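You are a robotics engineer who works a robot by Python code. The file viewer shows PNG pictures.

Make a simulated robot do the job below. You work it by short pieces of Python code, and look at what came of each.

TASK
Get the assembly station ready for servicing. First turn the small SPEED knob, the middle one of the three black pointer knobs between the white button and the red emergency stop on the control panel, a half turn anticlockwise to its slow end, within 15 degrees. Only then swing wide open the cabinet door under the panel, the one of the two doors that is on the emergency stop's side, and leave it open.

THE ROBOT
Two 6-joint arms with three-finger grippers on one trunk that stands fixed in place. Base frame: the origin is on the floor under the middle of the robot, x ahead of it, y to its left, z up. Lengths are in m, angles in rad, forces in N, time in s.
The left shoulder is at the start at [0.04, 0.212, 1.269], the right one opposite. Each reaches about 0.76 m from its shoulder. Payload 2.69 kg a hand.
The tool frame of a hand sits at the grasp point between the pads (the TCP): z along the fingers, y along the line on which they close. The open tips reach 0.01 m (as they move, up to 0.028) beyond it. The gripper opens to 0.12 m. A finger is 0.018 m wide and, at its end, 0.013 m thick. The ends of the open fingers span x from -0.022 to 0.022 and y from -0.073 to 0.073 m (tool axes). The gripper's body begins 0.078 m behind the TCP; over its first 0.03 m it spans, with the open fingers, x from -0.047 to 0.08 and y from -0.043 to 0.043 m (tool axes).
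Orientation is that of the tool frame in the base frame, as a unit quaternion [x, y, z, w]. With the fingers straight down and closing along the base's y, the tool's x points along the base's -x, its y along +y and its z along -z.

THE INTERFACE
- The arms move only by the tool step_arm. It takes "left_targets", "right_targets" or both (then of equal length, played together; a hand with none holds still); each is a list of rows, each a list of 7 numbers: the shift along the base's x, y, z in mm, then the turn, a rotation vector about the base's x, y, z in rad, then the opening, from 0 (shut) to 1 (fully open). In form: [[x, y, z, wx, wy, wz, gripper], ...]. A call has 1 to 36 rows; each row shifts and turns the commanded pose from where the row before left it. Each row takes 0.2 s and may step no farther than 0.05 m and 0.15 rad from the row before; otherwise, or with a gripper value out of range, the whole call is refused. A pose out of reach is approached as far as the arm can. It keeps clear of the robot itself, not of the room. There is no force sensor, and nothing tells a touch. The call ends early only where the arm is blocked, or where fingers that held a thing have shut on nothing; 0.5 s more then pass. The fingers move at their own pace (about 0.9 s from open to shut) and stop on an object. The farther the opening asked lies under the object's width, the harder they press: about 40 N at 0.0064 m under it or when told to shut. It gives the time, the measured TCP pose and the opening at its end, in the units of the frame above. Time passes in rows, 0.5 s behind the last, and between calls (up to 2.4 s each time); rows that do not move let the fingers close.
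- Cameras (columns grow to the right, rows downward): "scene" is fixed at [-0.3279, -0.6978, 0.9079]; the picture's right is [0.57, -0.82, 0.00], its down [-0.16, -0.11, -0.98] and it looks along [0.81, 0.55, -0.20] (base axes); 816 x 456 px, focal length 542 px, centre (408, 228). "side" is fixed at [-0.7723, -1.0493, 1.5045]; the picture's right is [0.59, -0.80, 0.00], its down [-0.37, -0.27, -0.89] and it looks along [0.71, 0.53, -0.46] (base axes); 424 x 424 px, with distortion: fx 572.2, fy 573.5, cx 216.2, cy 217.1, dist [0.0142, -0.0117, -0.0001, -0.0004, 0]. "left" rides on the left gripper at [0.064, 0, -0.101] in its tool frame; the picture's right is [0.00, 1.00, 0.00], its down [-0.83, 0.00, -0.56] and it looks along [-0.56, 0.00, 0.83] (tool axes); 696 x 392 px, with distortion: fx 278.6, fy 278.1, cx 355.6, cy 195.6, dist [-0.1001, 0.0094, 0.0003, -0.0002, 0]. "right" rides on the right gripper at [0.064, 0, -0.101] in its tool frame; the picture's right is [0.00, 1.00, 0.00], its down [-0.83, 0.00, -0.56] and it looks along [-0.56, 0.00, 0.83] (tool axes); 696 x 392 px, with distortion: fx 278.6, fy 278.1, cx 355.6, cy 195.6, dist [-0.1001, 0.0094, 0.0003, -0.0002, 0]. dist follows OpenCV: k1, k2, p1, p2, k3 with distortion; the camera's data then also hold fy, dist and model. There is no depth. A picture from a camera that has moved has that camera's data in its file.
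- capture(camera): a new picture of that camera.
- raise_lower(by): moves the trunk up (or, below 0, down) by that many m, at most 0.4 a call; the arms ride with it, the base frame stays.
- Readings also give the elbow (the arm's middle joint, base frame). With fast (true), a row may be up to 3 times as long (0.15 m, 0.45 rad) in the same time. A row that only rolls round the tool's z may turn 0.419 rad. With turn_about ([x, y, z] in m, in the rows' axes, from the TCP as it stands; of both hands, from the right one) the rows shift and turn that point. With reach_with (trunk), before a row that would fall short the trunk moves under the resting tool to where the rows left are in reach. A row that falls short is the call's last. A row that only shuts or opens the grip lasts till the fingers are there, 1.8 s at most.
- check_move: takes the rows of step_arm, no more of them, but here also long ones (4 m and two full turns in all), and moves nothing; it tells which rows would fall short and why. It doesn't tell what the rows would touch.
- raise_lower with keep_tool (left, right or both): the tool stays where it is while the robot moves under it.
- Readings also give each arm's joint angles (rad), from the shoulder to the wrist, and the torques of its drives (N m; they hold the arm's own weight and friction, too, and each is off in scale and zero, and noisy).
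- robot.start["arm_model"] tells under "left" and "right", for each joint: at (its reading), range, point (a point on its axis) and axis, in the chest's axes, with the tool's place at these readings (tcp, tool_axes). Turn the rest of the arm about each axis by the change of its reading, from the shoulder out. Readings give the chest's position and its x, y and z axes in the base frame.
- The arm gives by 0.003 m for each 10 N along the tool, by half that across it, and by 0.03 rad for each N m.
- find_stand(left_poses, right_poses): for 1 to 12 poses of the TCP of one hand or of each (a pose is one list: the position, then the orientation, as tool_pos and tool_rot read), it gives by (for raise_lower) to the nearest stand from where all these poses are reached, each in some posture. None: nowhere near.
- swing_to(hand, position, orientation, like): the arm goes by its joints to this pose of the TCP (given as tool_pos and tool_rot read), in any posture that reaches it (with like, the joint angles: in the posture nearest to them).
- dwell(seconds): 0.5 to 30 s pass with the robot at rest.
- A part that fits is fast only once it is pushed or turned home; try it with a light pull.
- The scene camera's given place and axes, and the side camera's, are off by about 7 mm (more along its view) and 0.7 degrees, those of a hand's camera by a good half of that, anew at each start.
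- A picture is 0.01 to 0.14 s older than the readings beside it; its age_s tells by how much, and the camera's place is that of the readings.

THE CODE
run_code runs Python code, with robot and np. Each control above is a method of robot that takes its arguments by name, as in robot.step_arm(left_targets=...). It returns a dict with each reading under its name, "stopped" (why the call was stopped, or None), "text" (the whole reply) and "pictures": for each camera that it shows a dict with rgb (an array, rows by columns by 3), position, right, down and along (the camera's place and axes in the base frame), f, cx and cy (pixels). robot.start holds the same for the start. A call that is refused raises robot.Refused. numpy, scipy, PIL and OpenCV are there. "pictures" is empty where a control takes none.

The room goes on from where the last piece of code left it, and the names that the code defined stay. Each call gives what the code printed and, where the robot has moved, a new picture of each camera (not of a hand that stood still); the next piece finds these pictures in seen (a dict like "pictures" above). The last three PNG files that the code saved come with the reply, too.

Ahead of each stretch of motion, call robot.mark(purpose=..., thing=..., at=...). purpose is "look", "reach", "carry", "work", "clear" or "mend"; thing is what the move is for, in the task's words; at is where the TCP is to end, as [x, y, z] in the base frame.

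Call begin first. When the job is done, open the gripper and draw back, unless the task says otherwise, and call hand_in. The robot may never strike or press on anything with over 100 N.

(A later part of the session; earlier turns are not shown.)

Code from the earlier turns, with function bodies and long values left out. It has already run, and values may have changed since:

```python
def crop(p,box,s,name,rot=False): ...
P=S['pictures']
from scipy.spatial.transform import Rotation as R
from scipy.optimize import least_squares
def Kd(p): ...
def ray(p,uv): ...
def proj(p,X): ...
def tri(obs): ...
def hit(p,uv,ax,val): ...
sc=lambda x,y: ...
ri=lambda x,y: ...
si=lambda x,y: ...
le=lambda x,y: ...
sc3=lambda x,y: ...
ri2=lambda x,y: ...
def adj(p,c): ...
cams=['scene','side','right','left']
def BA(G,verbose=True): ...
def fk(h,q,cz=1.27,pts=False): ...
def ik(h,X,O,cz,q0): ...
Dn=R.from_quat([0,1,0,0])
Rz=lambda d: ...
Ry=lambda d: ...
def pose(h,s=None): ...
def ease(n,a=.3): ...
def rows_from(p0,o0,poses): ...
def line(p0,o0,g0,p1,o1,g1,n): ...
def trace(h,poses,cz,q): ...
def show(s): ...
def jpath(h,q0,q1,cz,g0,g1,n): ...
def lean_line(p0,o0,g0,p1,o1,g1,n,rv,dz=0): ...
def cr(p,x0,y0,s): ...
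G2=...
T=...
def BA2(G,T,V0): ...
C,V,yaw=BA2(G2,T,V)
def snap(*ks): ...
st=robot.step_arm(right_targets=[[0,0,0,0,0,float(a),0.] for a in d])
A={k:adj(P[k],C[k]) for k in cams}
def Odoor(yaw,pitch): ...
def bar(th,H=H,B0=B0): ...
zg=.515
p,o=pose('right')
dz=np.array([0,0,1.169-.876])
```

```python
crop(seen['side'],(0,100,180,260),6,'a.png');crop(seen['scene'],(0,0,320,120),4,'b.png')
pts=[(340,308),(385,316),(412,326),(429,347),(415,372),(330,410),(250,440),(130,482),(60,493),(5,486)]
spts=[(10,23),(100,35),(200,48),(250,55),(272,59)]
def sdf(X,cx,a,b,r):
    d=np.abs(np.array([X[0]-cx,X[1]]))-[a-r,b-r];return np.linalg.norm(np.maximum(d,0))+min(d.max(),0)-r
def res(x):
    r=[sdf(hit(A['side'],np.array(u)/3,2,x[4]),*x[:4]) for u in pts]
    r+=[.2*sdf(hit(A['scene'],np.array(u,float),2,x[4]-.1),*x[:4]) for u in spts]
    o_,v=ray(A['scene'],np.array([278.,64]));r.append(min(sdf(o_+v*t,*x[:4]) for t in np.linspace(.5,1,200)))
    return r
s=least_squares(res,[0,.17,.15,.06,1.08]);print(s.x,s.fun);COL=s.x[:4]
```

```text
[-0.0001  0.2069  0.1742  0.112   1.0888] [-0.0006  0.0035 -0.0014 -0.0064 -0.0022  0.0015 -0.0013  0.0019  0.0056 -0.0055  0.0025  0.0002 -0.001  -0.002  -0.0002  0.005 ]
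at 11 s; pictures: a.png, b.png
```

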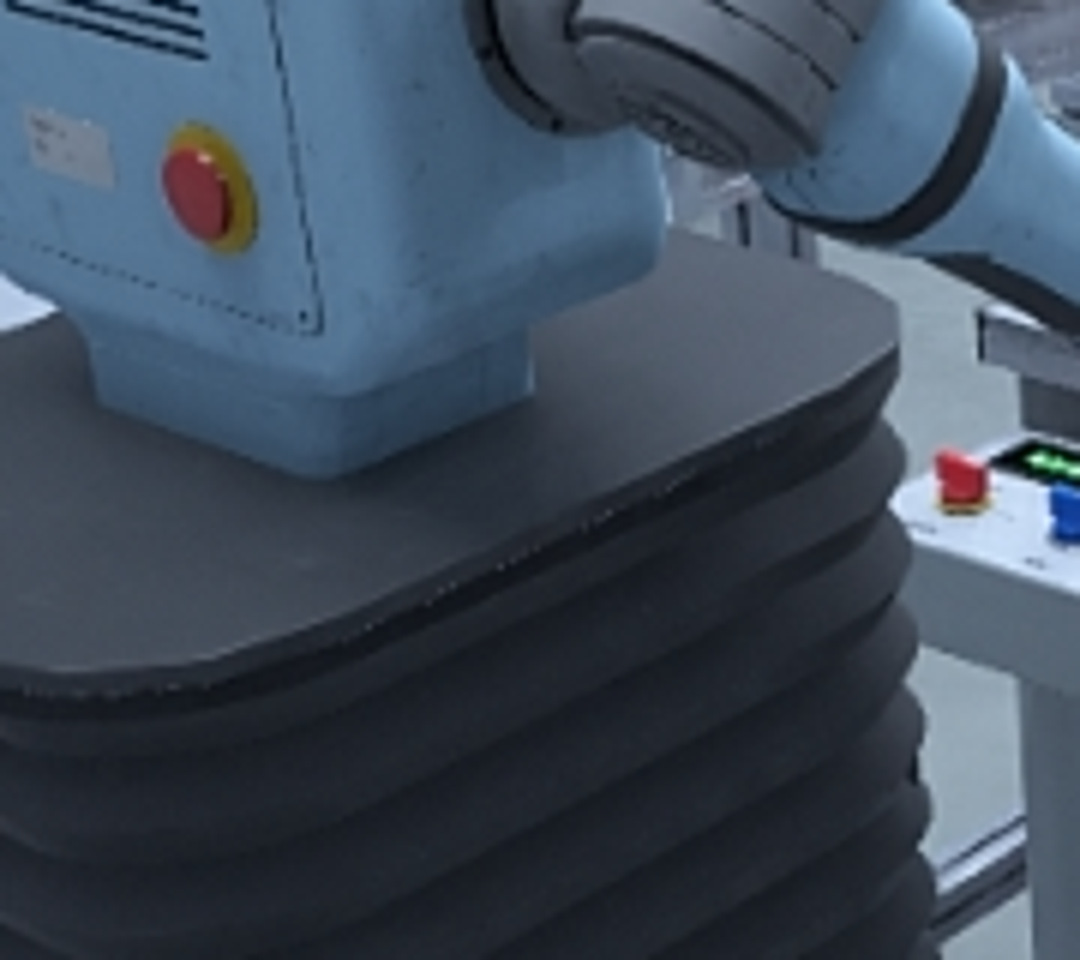

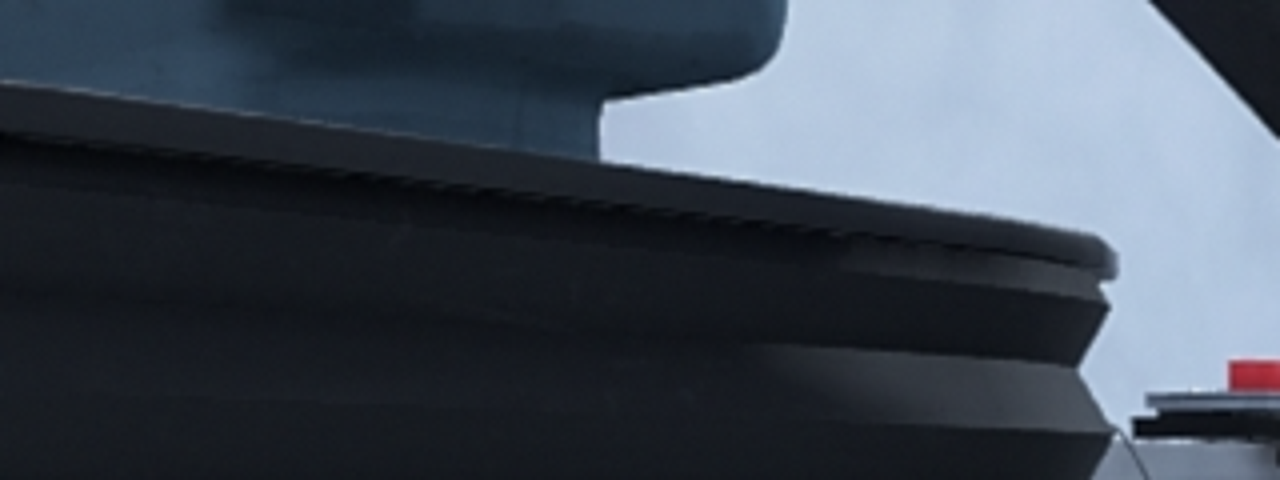

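```python
PITCH=25
def solve_yaw(th,q5,q,yw,cz=.876,off=.008):
    def full(x): return np.array([x[0],x[1],0,x[2],q5,x[3],x[4]])
    def r(x):
        o=Odoor(np.degrees(x[5]),PITCH);a,b=fk('right',full(x),cz)
        return np.r_[a-(bar(th)-off*o.apply([0,0,1])),.3*(b*o.inv()).as_rotvec()]
    s=least_squares(r,[q[0],q[1],q[3],q[5],q[6],np.radians(yw)]);return full(s.x),np.degrees(s.x[5]),np.linalg.norm(s.fun)
q=np.array([.25,.2,0,1.45,.85,-.7,-.7]);yw=25
for th in range(0,101,5):
    q,yw,e=solve_yaw(th,np.interp(th,[0,55,70,100],[.85,.85,.6,-.1]),q,yw);print(th,q.round(2),round(yw,1),round(e,4),fk('right',q,.876,True)[2][3])
p,o=pose('right');od=Odoor(25,PITCH)
PRE=bar(0)-Rz(25).apply([1,0,0])*.2
p1=PRE+dz
n=17;w=(od*o.inv()).as_rotvec()
PS=[(p,o,.3)]
lift=np.r_[ease(6,.4),np.ones(14)];mv=np.r_[np.zeros(3),ease(n,.25)]
for a,b in zip(lift,mv):
    PS.append((np.r_[(p+(p1-p)*b)[:2],p[2]+(p1[2]-p[2])*a],R.from_rotvec(w*b)*o,.3))
trace('right',PS,1.169,st['right_joint angles'])
tp=np.array([[x,y,.03] for x in(-.022,.022) for y in (-.031,.031)])
print([float((o_.apply(tp)+p_)[:,2].min().round(3)) for p_,o_,g in PS])
rr=rows_from(p,o,PS);print(np.linalg.norm(np.array(rr)[:,3:6],axis=1).max())
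print(robot.check_move(right_targets=rr)['text'])
```

```text
0 [ 0.25  0.19  0.    1.47  0.85 -0.74 -0.73] 26.1 0.0 [ 0.1371 -0.2681  0.604 ]
5 [ 0.15  0.23  0.    1.58  0.85 -0.75 -0.69] 26.1 0.0 [ 0.111  -0.2779  0.5982]
10 [ 0.06  0.27  0.    1.69  0.85 -0.74 -0.63] 25.7 0.0 [ 0.0848 -0.2897  0.5957]
15 [-0.03  0.32  0.    1.78  0.85 -0.7  -0.58] 24.9 0.0 [ 0.0588 -0.3037  0.597 ]
20 [-0.12  0.38  0.    1.86  0.85 -0.65 -0.52] 23.8 0.0 [ 0.0334 -0.3203  0.6025]
25 [-0.22  0.45  0.    1.92  0.85 -0.59 -0.45] 22.7 0.0 [ 0.0097 -0.3396  0.6126]
30 [-0.31  0.54  0.    1.97  0.85 -0.5  -0.38] 21.7 0.0 [-0.0115 -0.3615  0.6278]
35 [-0.41  0.63  0.    2.    0.85 -0.39 -0.3 ] 20.8 0.0 [-0.0288 -0.3854  0.6484]
40 [-0.51  0.74  0.    2.    0.85 -0.27 -0.22] 20.2 0.0 [-0.0409 -0.4103  0.6741]
45 [-0.61  0.86  0.    1.99  0.85 -0.13 -0.14] 20.1 0.0 [-0.0462 -0.4346  0.7039]
50 [-0.71  0.99  0.    1.96  0.85  0.03 -0.06] 20.4 0.0 [-0.0443 -0.4566  0.7357]
55 [-0.81  1.11  0.    1.9   0.85  0.19  0.02] 21.1 0.0 [-0.0356 -0.4744  0.7663]
60 [-0.9   1.22  0.    1.81  0.77  0.36  0.17] 23.1 0.0 [-0.0213 -0.4875  0.7924]
65 [-0.96  1.3   0.    1.7   0.68  0.52  0.3 ] 25.2 0.0 [-0.009  -0.4942  0.8083]
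70 [-0.98  1.33  0.    1.58  0.6   0.63  0.41] 26.0 0.0 [-0.0039 -0.4962  0.8135]
75 [-0.95  1.31  0.    1.46  0.48  0.71  0.55] 26.0 0.0 [-0.0049 -0.4953  0.8102]
80 [-0.89  1.28  0.    1.34  0.37  0.77  0.67] 24.9 0.0 [-0.0078 -0.4929  0.8021]
85 [-0.81  1.24  0.    1.23  0.25  0.82  0.79] 23.1 0.0 [-0.0093 -0.4894  0.791 ]
90 [-0.71  1.2   0.    1.1   0.13  0.86  0.9 ] 20.6 0.0 [-0.0076 -0.4854  0.7781]
95 [-0.59  1.16  0.    0.98  0.02  0.9   1.  ] 17.5 0.0 [-0.0018 -0.4812  0.7646]
100 [-0.46  1.13  0.    0.86 -0.1   0.92  1.09] 13.9 0.0 [ 0.0087 -0.4769  0.7517]
[ 0.5   -0.286  0.764] [ 0.77  0.16  0.    0.92  0.12 -1.7  -1.65] 0.0 elb [ 0.261 -0.259  0.981] wr [ 0.5   -0.286  0.984]
[ 0.5   -0.286  0.766] [ 0.77  0.16  0.    0.93  0.12 -1.71 -1.65] 0.0 elb [ 0.261 -0.259  0.981] wr [ 0.5   -0.286  0.987]
[ 0.5   -0.286  0.774] [ 0.77  0.16  0.    0.96  0.12 -1.74 -1.65] 0.0 elb [ 0.261 -0.26   0.981] wr [ 0.5   -0.286  0.994]
[ 0.5   -0.286  0.786] [ 0.78  0.17  0.    1.    0.12 -1.79 -1.64] 0.0 elb [ 0.262 -0.26   0.982] wr [ 0.5   -0.286  1.006]
[ 0.499 -0.286  0.798] [ 0.77  0.17  0.    1.06  0.14 -1.83 -1.63] 0.0 elb [ 0.261 -0.263  0.982] wr [ 0.498 -0.288  1.018]
[ 0.495 -0.285  0.805] [ 0.75  0.19  0.    1.13  0.19 -1.87 -1.59] 0.0 elb [ 0.256 -0.269  0.977] wr [ 0.49  -0.293  1.026]
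[ 0.49  -0.285  0.808] [ 0.7   0.23  0.    1.22  0.27 -1.88 -1.52] 0.0 elb [ 0.246 -0.278  0.969] wr [ 0.478 -0.302  1.027]
[ 0.482 -0.284  0.808] [ 0.63  0.27  0.    1.32  0.39 -1.87 -1.43] 0.0 elb [ 0.23  -0.291  0.958] wr [ 0.459 -0.314  1.025]
[ 0.473 -0.283  0.808] [ 0.55  0.33  0.    1.43  0.53 -1.82 -1.3 ] 0.0 elb [ 0.208 -0.308  0.947] wr [ 0.436 -0.328  1.021]
[ 0.464 -0.282  0.808] [ 0.46  0.4   0.    1.53  0.66 -1.75 -1.18] 0.0 elb [ 0.184 -0.325  0.939] wr [ 0.412 -0.339  1.014]
[ 0.455 -0.28   0.808] [ 0.36  0.46  0.    1.62  0.78 -1.64 -1.06] 0.0 elb [ 0.159 -0.343  0.934] wr [ 0.388 -0.35   1.006]
[ 0.445 -0.279  0.808] [ 0.26  0.53  0.    1.7   0.89 -1.51 -0.96] 0.0 elb [ 0.132 -0.36   0.932] wr [ 0.363 -0.358  0.997]
[ 0.436 -0.278  0.808] [ 0.15  0.59  0.    1.77  0.97 -1.36 -0.86] 0.0 elb [ 0.104 -0.375  0.933] wr [ 0.338 -0.364  0.986]
[ 0.427 -0.277  0.808] [ 0.04  0.65  0.    1.83  1.03 -1.18 -0.78] 0.0 elb [ 0.076 -0.389  0.937] wr [ 0.313 -0.368  0.973]
[ 0.418 -0.276  0.808] [-0.07  0.69  0.    1.88  1.07 -1.   -0.71] 0.0 elb [ 0.051 -0.399  0.942] wr [ 0.289 -0.37   0.96 ]
[ 0.408 -0.275  0.808] [-0.18  0.72  0.    1.92  1.09 -0.82 -0.64] 0.0 elb [ 0.027 -0.406  0.948] wr [ 0.265 -0.37   0.946]
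[ 0.399 -0.274  0.808] [-0.28  0.73  0.    1.94  1.1  -0.65 -0.59] 0.0 elb [ 0.006 -0.408  0.952] wr [ 0.241 -0.367  0.931]
[ 0.392 -0.273  0.808] [-0.36  0.72  0.    1.96  1.1  -0.52 -0.56] 0.0 elb [-0.011 -0.406  0.953] wr [ 0.223 -0.363  0.918]
[ 0.386 -0.272  0.808] [-0.4   0.71  0.    1.96  1.1  -0.43 -0.55] 0.0 elb [-0.022 -0.402  0.953] wr [ 0.21  -0.359  0.909]
[ 0.383 -0.272  0.808] [-0.43  0.69  0.    1.96  1.11 -0.38 -0.55] 0.0 elb [-0.028 -0.399  0.952] wr [ 0.203 -0.357  0.903]
[ 0.382 -0.272  0.808] [-0.44  0.69  0.    1.97  1.11 -0.36 -0.55] 0.0 elb [-0.03  -0.398  0.952] wr [ 0.201 -0.356  0.901]
[0.734, 0.736, 0.744, 0.756, 0.768, 0.774, 0.775, 0.773, 0.77, 0.769, 0.767, 0.766, 0.766, 0.767, 0.767, 0.769, 0.771, 0.772, 0.774, 0.775, 0.775]
0.12124603056175938
every row is in reach
at 11 s; pictures: scene, side
```

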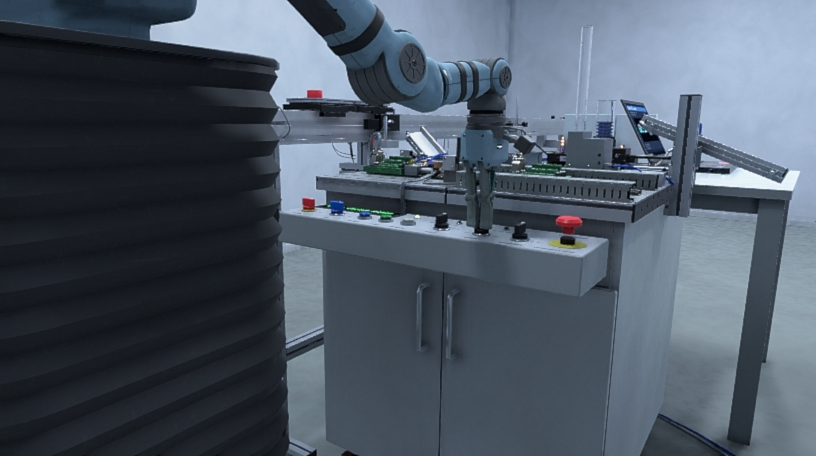

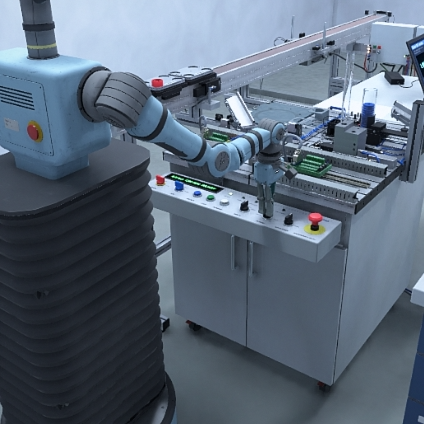

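```python
robot.mark(purpose='clear',thing='SPEED knob',at=p1.tolist())
st=robot.step_arm(right_targets=rr);show(st)
P5=snap('right','scene','side');st5=st
crop(P5['scene'],(400,180,600,270),6,'a.png')
crop(P5['right'],(250,100,600,330),4,'b.png',True)
crop(P5['side'],(210,170,350,260),8,'c.png')
```

```text
stopped None
clock 16.1
left_tool_pos [0.2595, 0.3698, 0.8795]
left_tool_rot [0.0, 1.0, 0.0, 0.0]
left_finger_gap 0.12
left_joint angles [-0.171, 1.381, 0.0, 2.267, 1.316, -1.56, 0.682]
left_joint torques [4.72, 10.43, -0.35, 2.3, -0.17, -0.05, 0.16]
left_elbow [0.058, 0.4995, 1.1113]
right_tool_pos [0.3828, -0.2705, 0.8077]
right_tool_rot [-0.182, 0.824, 0.113, 0.524]
right_finger_gap 0.0365
right_joint angles [-0.431, 0.681, 0.0, 1.974, 1.072, -0.374, -0.515]
right_joint torques [3.25, 5.07, 0.31, 5.1, 0.25, 1.17, -0.06]
right_elbow [-0.0326, -0.397, 0.9491]
right joints allow a turn about the tool's z of [3.491, -2.443]
trunk travel left (down, up) [-0.296, 0.201]
chest position [0.0005, -0.0, 1.1687]
chest axes [[1.0, 0.0, -0.0001], [0.0, 1.0, 0.0], [0.0001, 0.0, 1.0]]
at 16 s; pictures: scene, right, side, a.png, b.png, c.png
```

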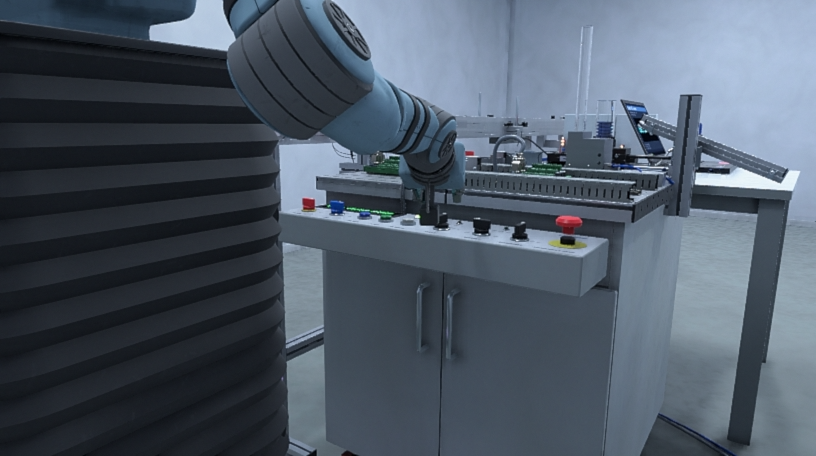

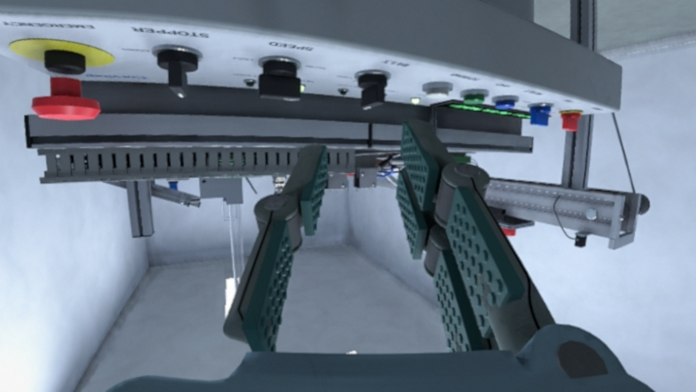

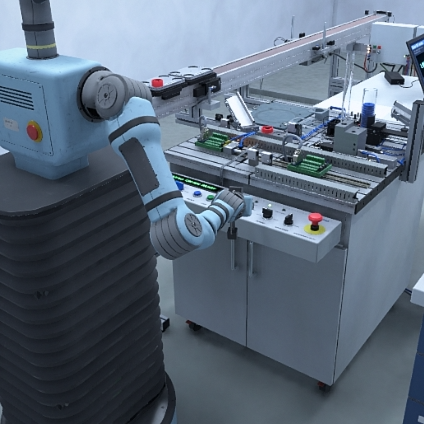

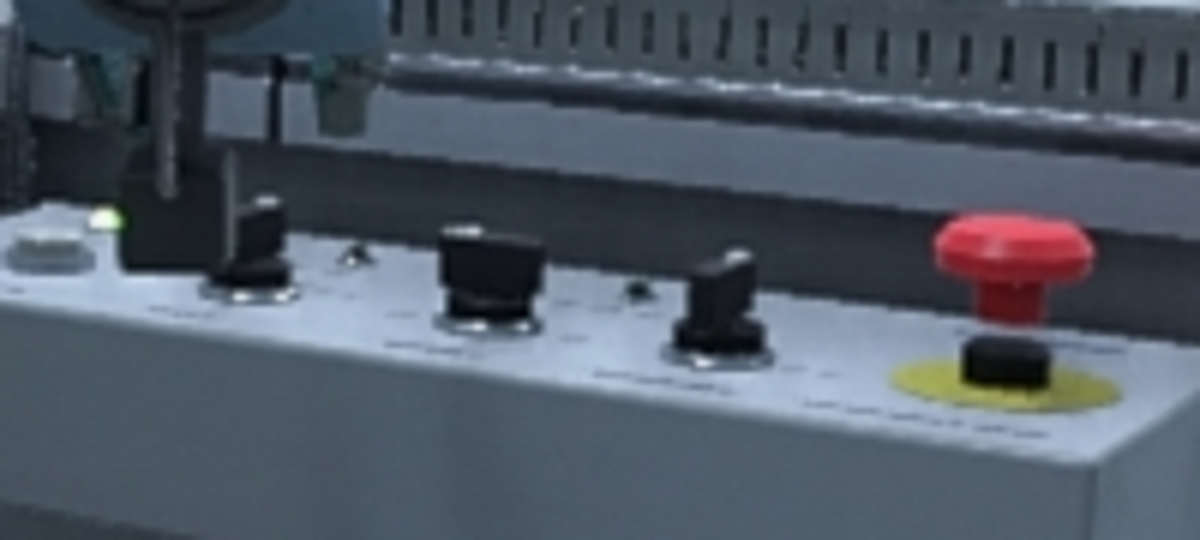

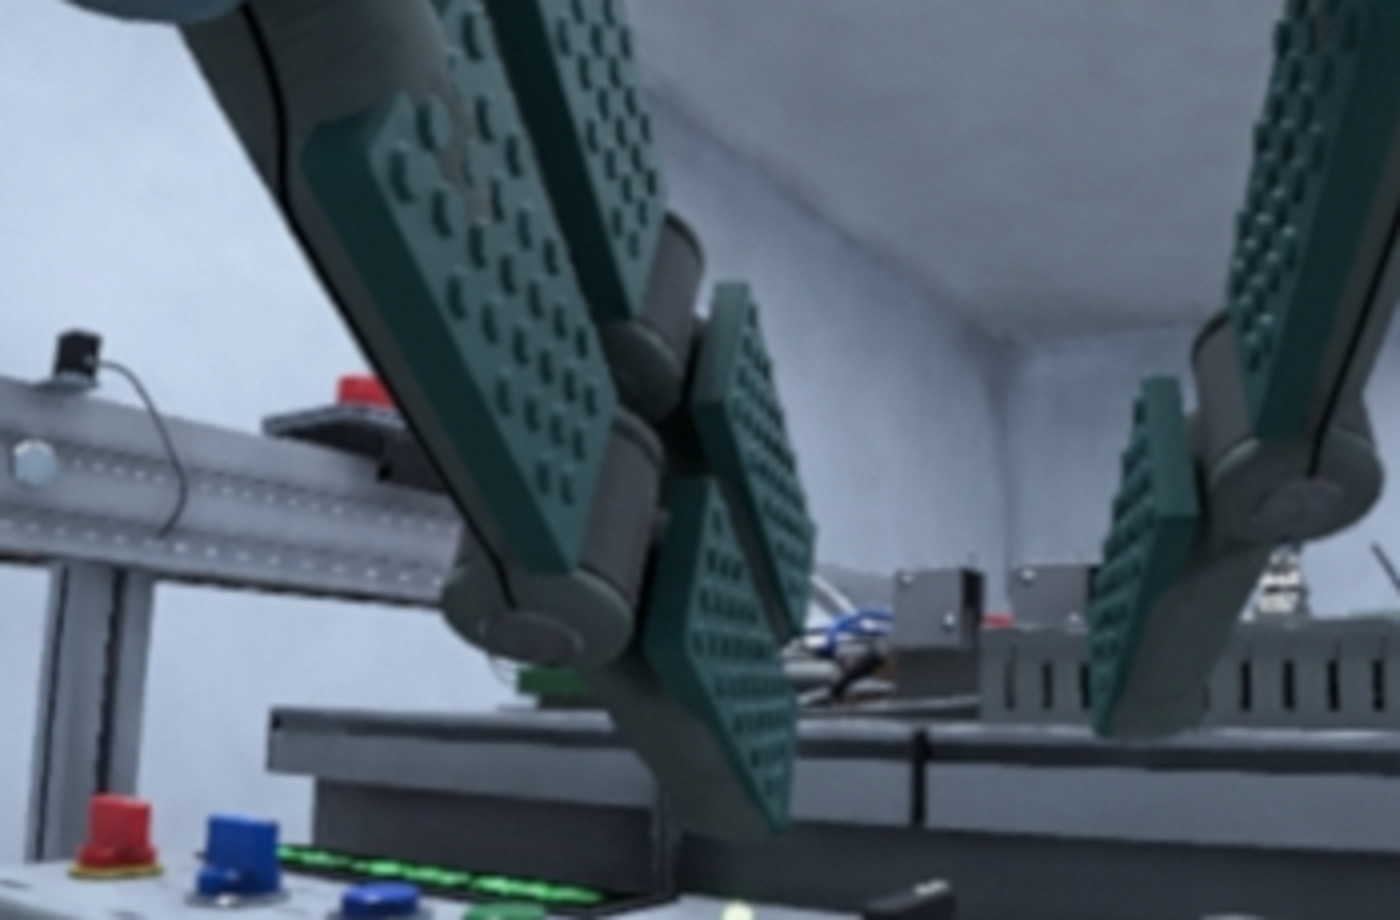

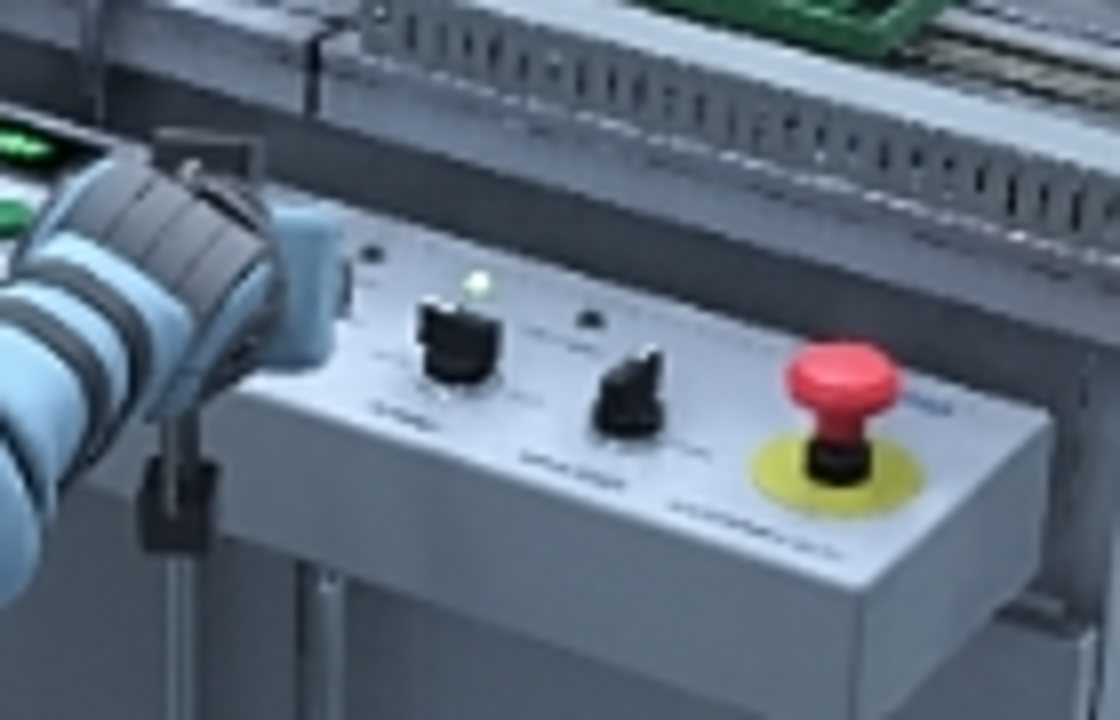

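```python
robot.mark(purpose='reach',thing='cabinet door handle',at=bar(0).tolist())
st=robot.raise_lower(by=-.293);show(st)
P6=snap('right','scene','side','left');st6=st
crop(P6['right'],(0,0,696,392),2,'a.png',True)
crop(P6['right'],(310,110,470,270),7,'b.png')
```

```text
stopped None
clock 20.2
left_tool_pos [0.2596, 0.3705, 0.5879]
left_tool_rot [0.0, 1.0, 0.0, 0.0]
left_finger_gap 0.12
left_joint angles [-0.171, 1.381, 0.0, 2.267, 1.316, -1.56, 0.682]
left_joint torques [4.75, 9.49, -0.4, 2.14, -0.22, 0.03, 0.11]
left_elbow [0.0562, 0.499, 0.8173]
right_tool_pos [0.3832, -0.2698, 0.5177]
right_tool_rot [-0.183, 0.824, 0.113, 0.523]
right_finger_gap 0.0365
right_joint angles [-0.433, 0.682, 0.0, 1.974, 1.075, -0.374, -0.517]
right_joint torques [3.7, 5.12, 0.08, 4.42, 0.38, 1.19, -0.07]
right_elbow [-0.0256, -0.3968, 0.6599]
trunk travel left (down, up) [-0.003, 0.494]
chest position [-0.0006, 0.0007, 0.8776]
chest axes [[1.0, 0.0, 0.0], [0.0, 1.0, -0.0001], [0.0, 0.0001, 1.0]]
at 20 s; pictures: scene, right, left, side, a.png, b.png
```

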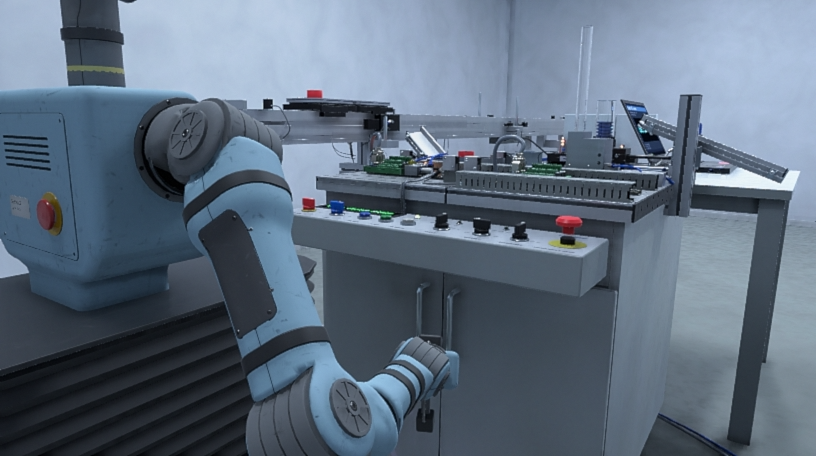

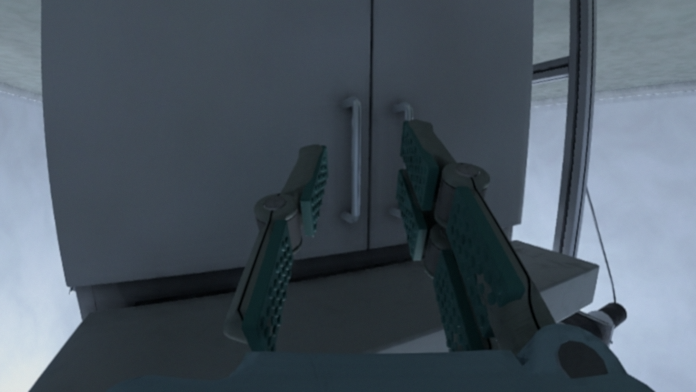

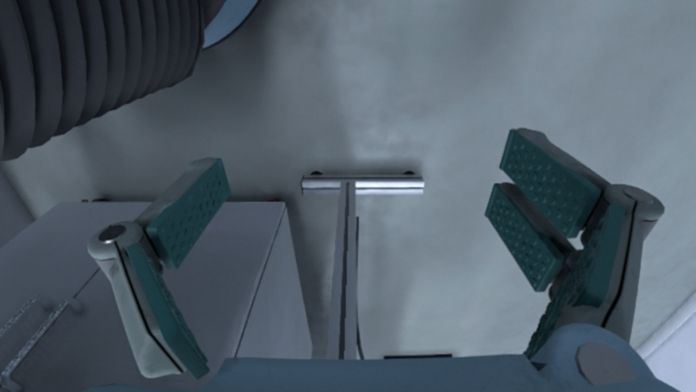

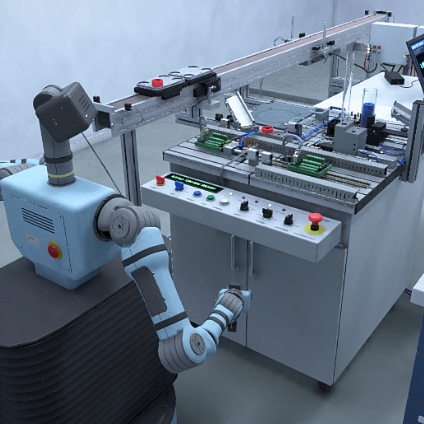

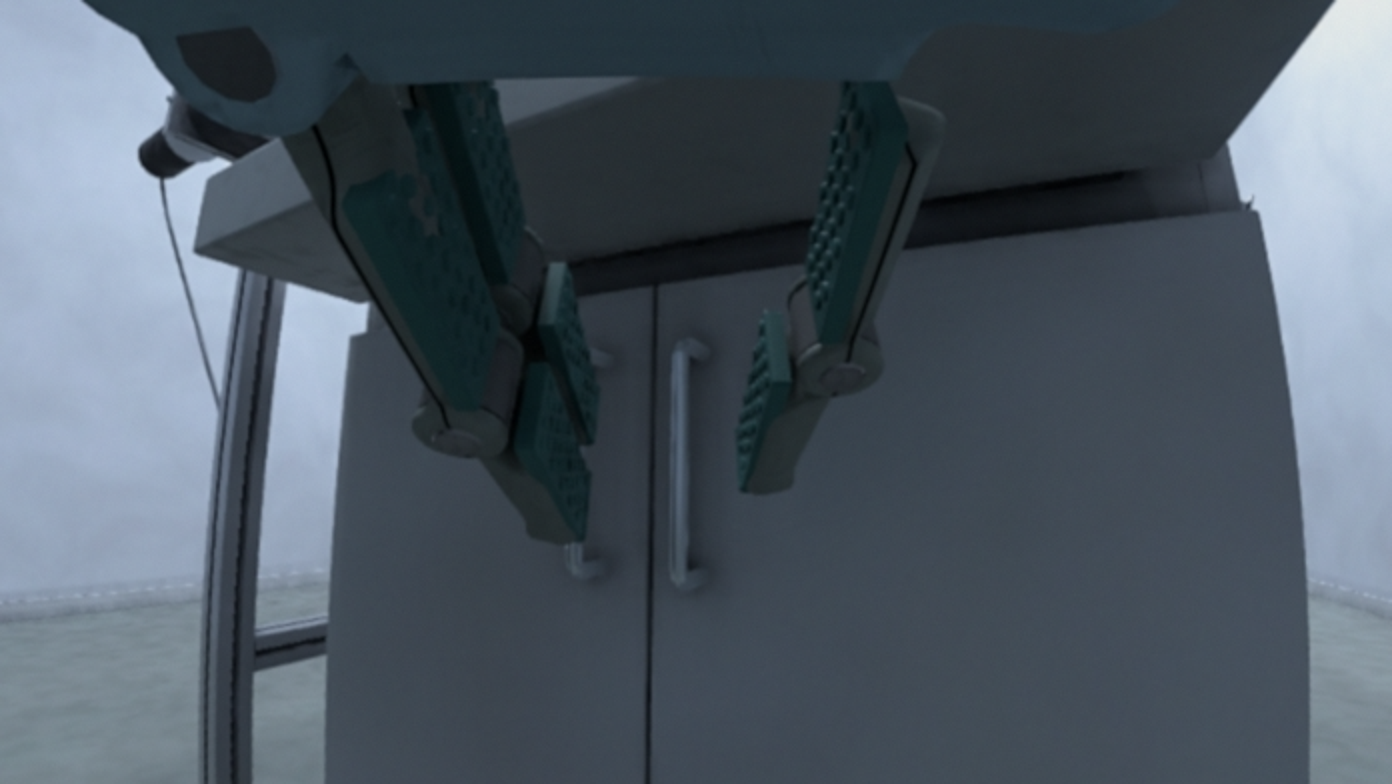

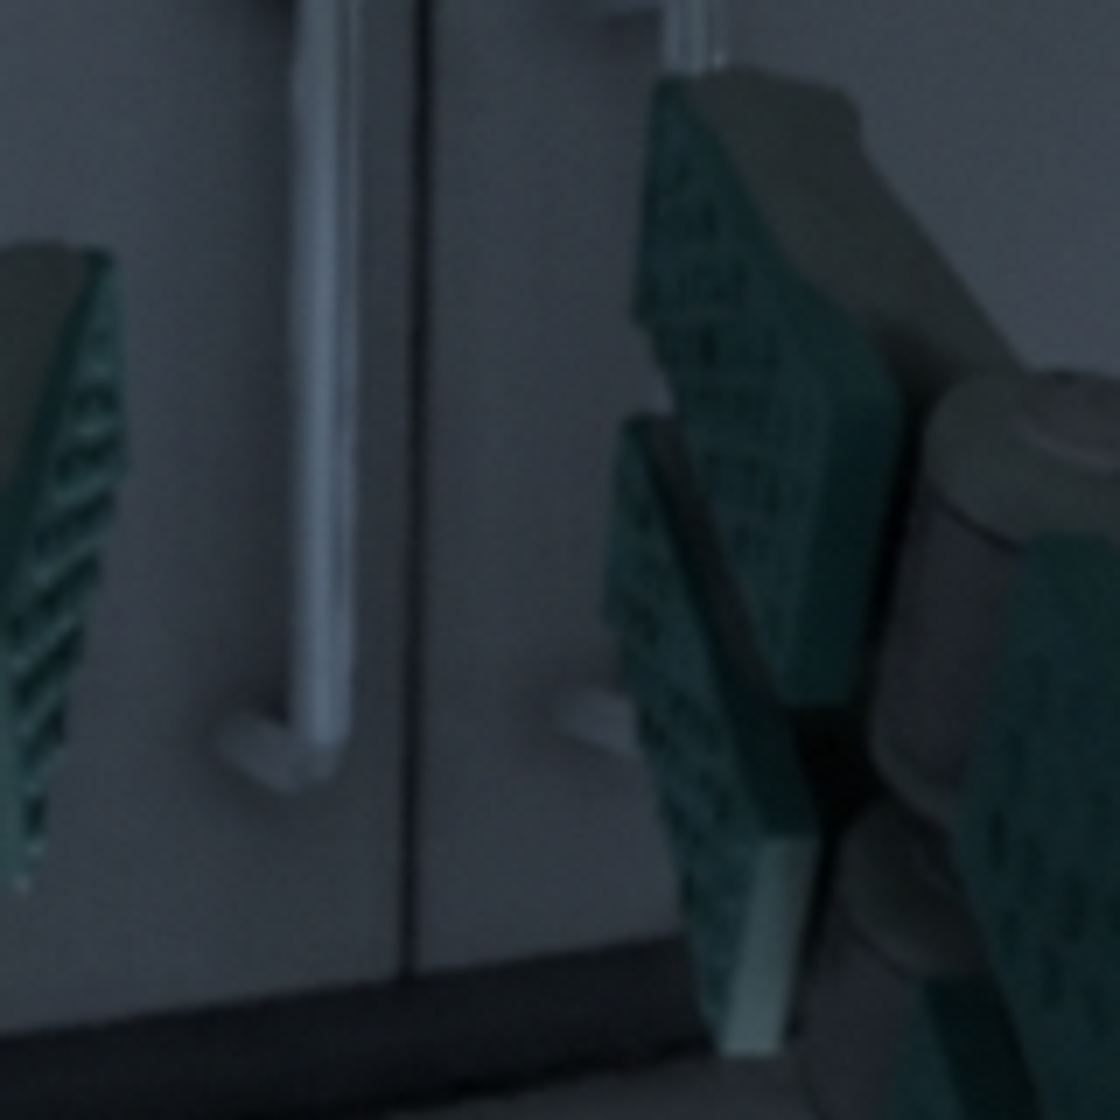

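```python
def cropg(p,box,s,name,g=2.,rot=False):
    crop({'rgb':np.clip(p['rgb']*g,0,255).astype(np.uint8)},box,s,name,rot)
cropg(P6['left'],(0,270,130,392),8,'a.png',1.6)
cropg(P6['right'],(325,85,425,260),7,'b.png')
cropg(P6['right'],(40,250,140,330),10,'c.png',1.7)
```

```text
at 20 s; pictures: a.png, b.png, c.png
```

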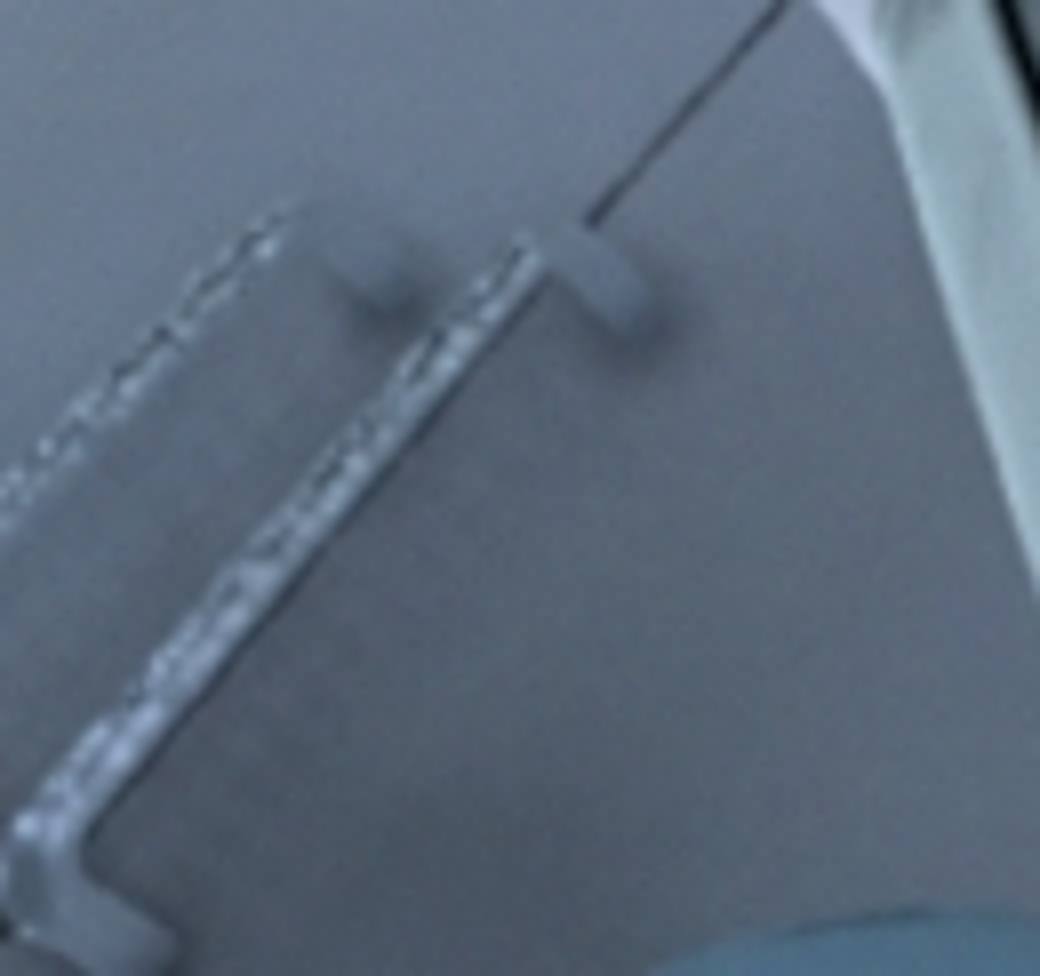

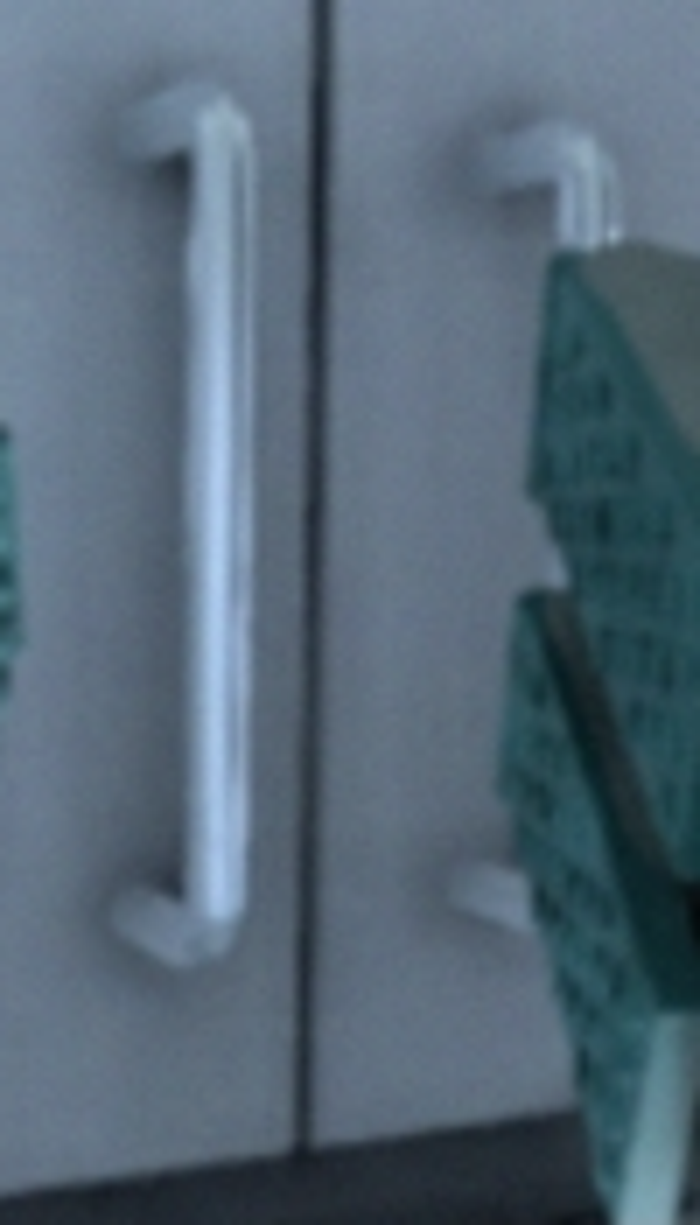

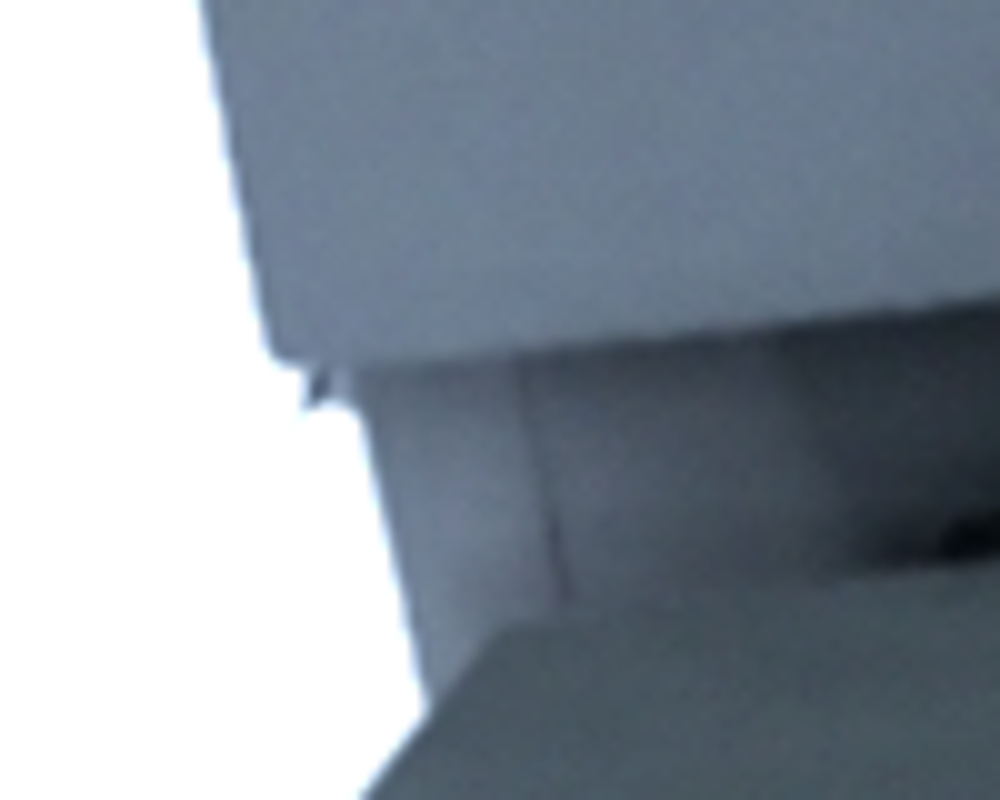

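```python
l6=cr(P6['left'],0,270,8);r6=cr(P6['right'],325,85,7);r6c=cr(P6['right'],40,250,10)
r62=lambda x,y:(P6['right'],np.array([(1392-x-.5)/2-.5,(784-y-.5)/2-.5]))
G3=G2+[(('hx','hR','ht'),[r6(214,925)]),(('hx','hR','hb'),[r6(224,128),l6(283,222)]),(('hx','hL','hb'),[r6(590,165),l6(530,245)]),(('hx','hL','ht'),[l6(42,850)]),
(('dx','dr','dt'),[r6c(272,362)]),(('dx','dm','dt'),[r6(302,1152)]),(('dx','dm','zz1'),[l6(700,95)]),(('dx','dm','zz2'),[r6(321,10)]),(('dx','dm','zz3'),[sc(212,650)]),
(('pk','pr','pb'),[r6c(500,628),sc(1033,428)]),(('pf','pl','pb'),[r62(194,250)]),(('pf','pl','pt'),[r62(207,178)]),
(('dx','dl','dt'),[r62(351,337)]),(('dx','dl','db'),[(P6['left'],np.array([282.5,202.])),si(181,622)]),
(('px','hR','pz1'),[r6(140,915),sc(290,503)]),(('px','hR','pz0'),[r6(148,138),l6(378,280)]),(('px','hL','pz0'),[r6(500,170),l6(632,312),sc(122,785)]),(('px','hL','pz1'),[r6(478,888),l6(150,958),sc(138,472)])]
V0=dict(V,zz1=.35,zz2=.42,zz3=.5,dl=.19,px=.6,pz0=.44,pz1=.58)
C,V,yaw=BA2(G3,T,V0)
C0=np.array([.52,-.28,0]);W=lambda a,b,c:R.from_rotvec([0,0,yaw]).apply(np.array([V[a],V[b],V[c]])-C0)+C0
print(W('hx','hR','ht'),W('dx','hR','ht'),W('dx','dr','dt'),W('dx','dm','dt'))
a=adj(P6['right'],C['right']);o1,v1=ray(a,r6(189,520)[1]);o2,v2=ray(a,r6(255,520)[1]);print('dia',np.linalg.norm(v1-v2)*np.linalg.norm(bar(0)-o1))
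crop(P['scene'],(580,260,650,330),12,'a.png')
```

```text
rms 0.8238061752007999 max 4.185698291747997 yaw 0.0013835775874148663 0.0013673590579606422
[ 1.3 -0.   0.2  0.5  0.2  0.9  0.2  0.3  0.   1.  -1.  -1.  -1.6 -0.  -1.4 -0.9 -1.4 -0.5 -0.5 -1.3 -0.2 -0.3  0.1  1.   0.8  0.7  0.  -1.6  0.2 -0.2]
scene [-0.0034 -0.0054  0.0041  0.0043  0.0053 -0.0097]
side [-0.0031  0.0056  0.0103 -0.0043 -0.003   0.0146]
right [-0.0029 -0.0013  0.0024 -0.0031  0.0015 -0.0033]
left [-0.005   0.      0.0028 -0.0025  0.0084  0.0017]
{'by': (-0.0271, 0.001), 'db': (0.1067, 0.0023), 'dl': (0.184, 0.0016), 'dm': (-0.1514, 0.0007), 'dr': (-0.4887, 0.0007), 'dt': (0.6313, 0.0007), 'dx': (0.6039, 0.0008), 'gy': (-0.0788, 0.001), 'hL': (-0.1158, 0.0007), 'hR': (-0.1879, 0.0006), 'hb': (0.4456, 0.0006), 'ht': (0.5756, 0.0006), 'hx': (0.5677, 0.0009), 'k1': (-0.2048, 0.0008), 'k2': (-0.2836, 0.0004), 'k3': (-0.3536, 0.0006), 'kb': (0.7245, 0.0007), 'kt': (0.7497, 0.0008), 'kx': (0.5, 0.0003), 'l1': (-0.1097, 0.0008), 'l2': (-0.157, 0.0009), 'l3': (-0.2053, 0.0006), 'l4': (-0.2529, 0.0005), 'l5': (-0.3005, 0.0005), 'lx': (0.5644, 0.0004), 'lz': (0.7258, 0.0007), 'pb': (0.6604, 0.0006), 'pf': (0.4522, 0.0005), 'pk': (0.5992, 0.0008), 'pl': (0.1669, 0.0011), 'pr': (-0.4714, 0.0005), 'pt': (0.7215, 0.0006), 'px': (0.5979, 0.0009), 'pz0': (0.4416, 0.0007), 'pz1': (0.5799, 0.0006), 'wy': (-0.1317, 0.001), 'wz': (0.7327, 0.0008), 'zt': (0.0291, 0.0009), 'zz1': (0.3777, 0.0015), 'zz2': (0.4154, 0.0009), 'zz3': (0.5066, 0.0015)}
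[ 0.5675 -0.1878  0.5756] [ 0.6037 -0.1878  0.5756] [ 0.6041 -0.4886  0.6313] [ 0.6037 -0.1513  0.6313]
dia 0.010609908373120485
at 20 s; pictures: a.png
```

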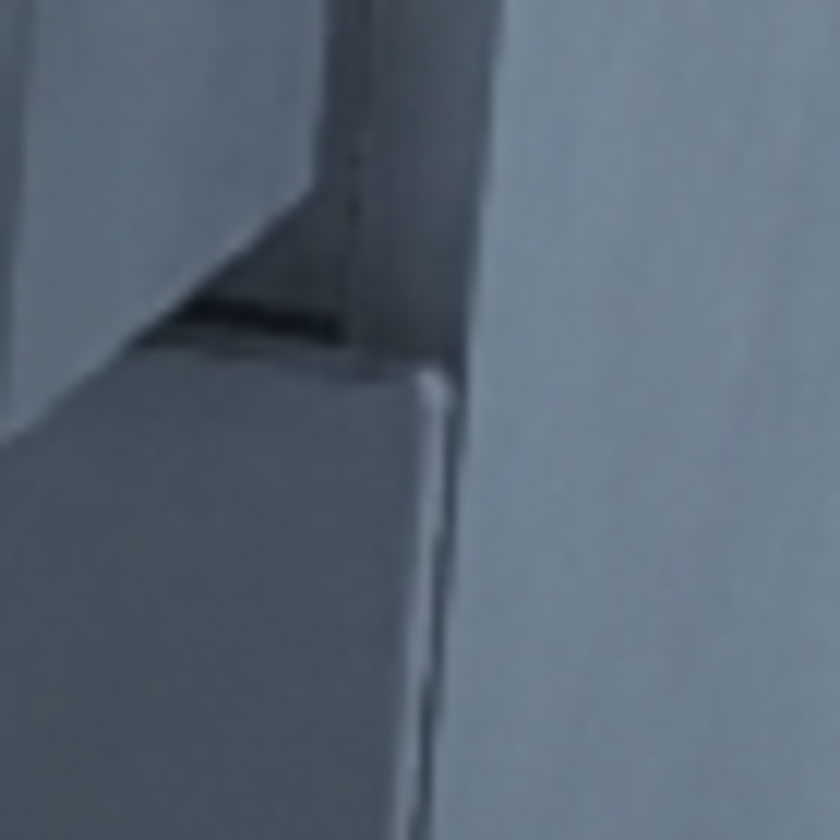

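```python
B0=np.array([.5675,-.1878]);H=np.array([.606,-.488]);zg=.517
def bar(th):
    c,s=np.cos(np.radians(th)),np.sin(np.radians(th));return np.r_[H+np.array([[c,-s],[s,c]])@(B0-H),zg]
OFF=.011
def tcp(th,yw): return bar(th)-OFF*Rz(yw).apply([1,0,0])
p,o=pose('right');g=tcp(0,25);print(g)
rr=rows_from(p,o,line(p,o,.3,g,Odoor(25,PITCH),.22,10))+[[0,0,0,0,0,0,0.]]
t=robot.check_move(right_targets=rr)['text'];print(t)
if t.startswith('every row'):
    robot.mark(purpose='reach',thing='cabinet door handle',at=g.tolist())
    st=robot.step_arm(right_targets=rr);show(st)
    P7=snap('right','scene','side','left');st7=st
    cropg(P7['right'],(260,40,480,300),4,'a.png',1.8)
    cropg(P7['left'],(0,240,160,392),6,'b.png',1.6)
```

```text
[ 0.5575 -0.1924  0.517 ]
every row is in reach
stopped None
clock 23.2
left_tool_pos [0.2601, 0.371, 0.5879]
left_tool_rot [0.0, 1.0, 0.0, 0.0]
left_finger_gap 0.12
left_joint angles [-0.173, 1.379, 0.0, 2.267, 1.314, -1.559, 0.681]
left_joint torques [5.12, 9.86, -0.2, 2.42, -0.14, -0.05, 0.15]
left_elbow [0.0562, 0.499, 0.8173]
right_tool_pos [0.5567, -0.193, 0.5157]
right_tool_rot [-0.18, 0.824, 0.121, 0.524]
right_finger_gap 0.0098
right_joint angles [0.241, 0.194, 0.0, 1.457, 0.85, -0.721, -0.724]
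right_joint torques [11.16, 1.3, 0.07, 6.7, 0.84, 0.89, -0.12]
right_elbow [0.1356, -0.268, 0.6064]
right joints allow a turn about the tool's z of [3.665, -2.269]
trunk travel left (down, up) [-0.003, 0.494]
chest position [-0.0003, 0.0005, 0.8776]
chest axes [[1.0, -0.0001, -0.0004], [0.0001, 1.0, 0.0001], [0.0004, -0.0001, 1.0]]
at 23 s; pictures: scene, right, side, a.png, b.png
```

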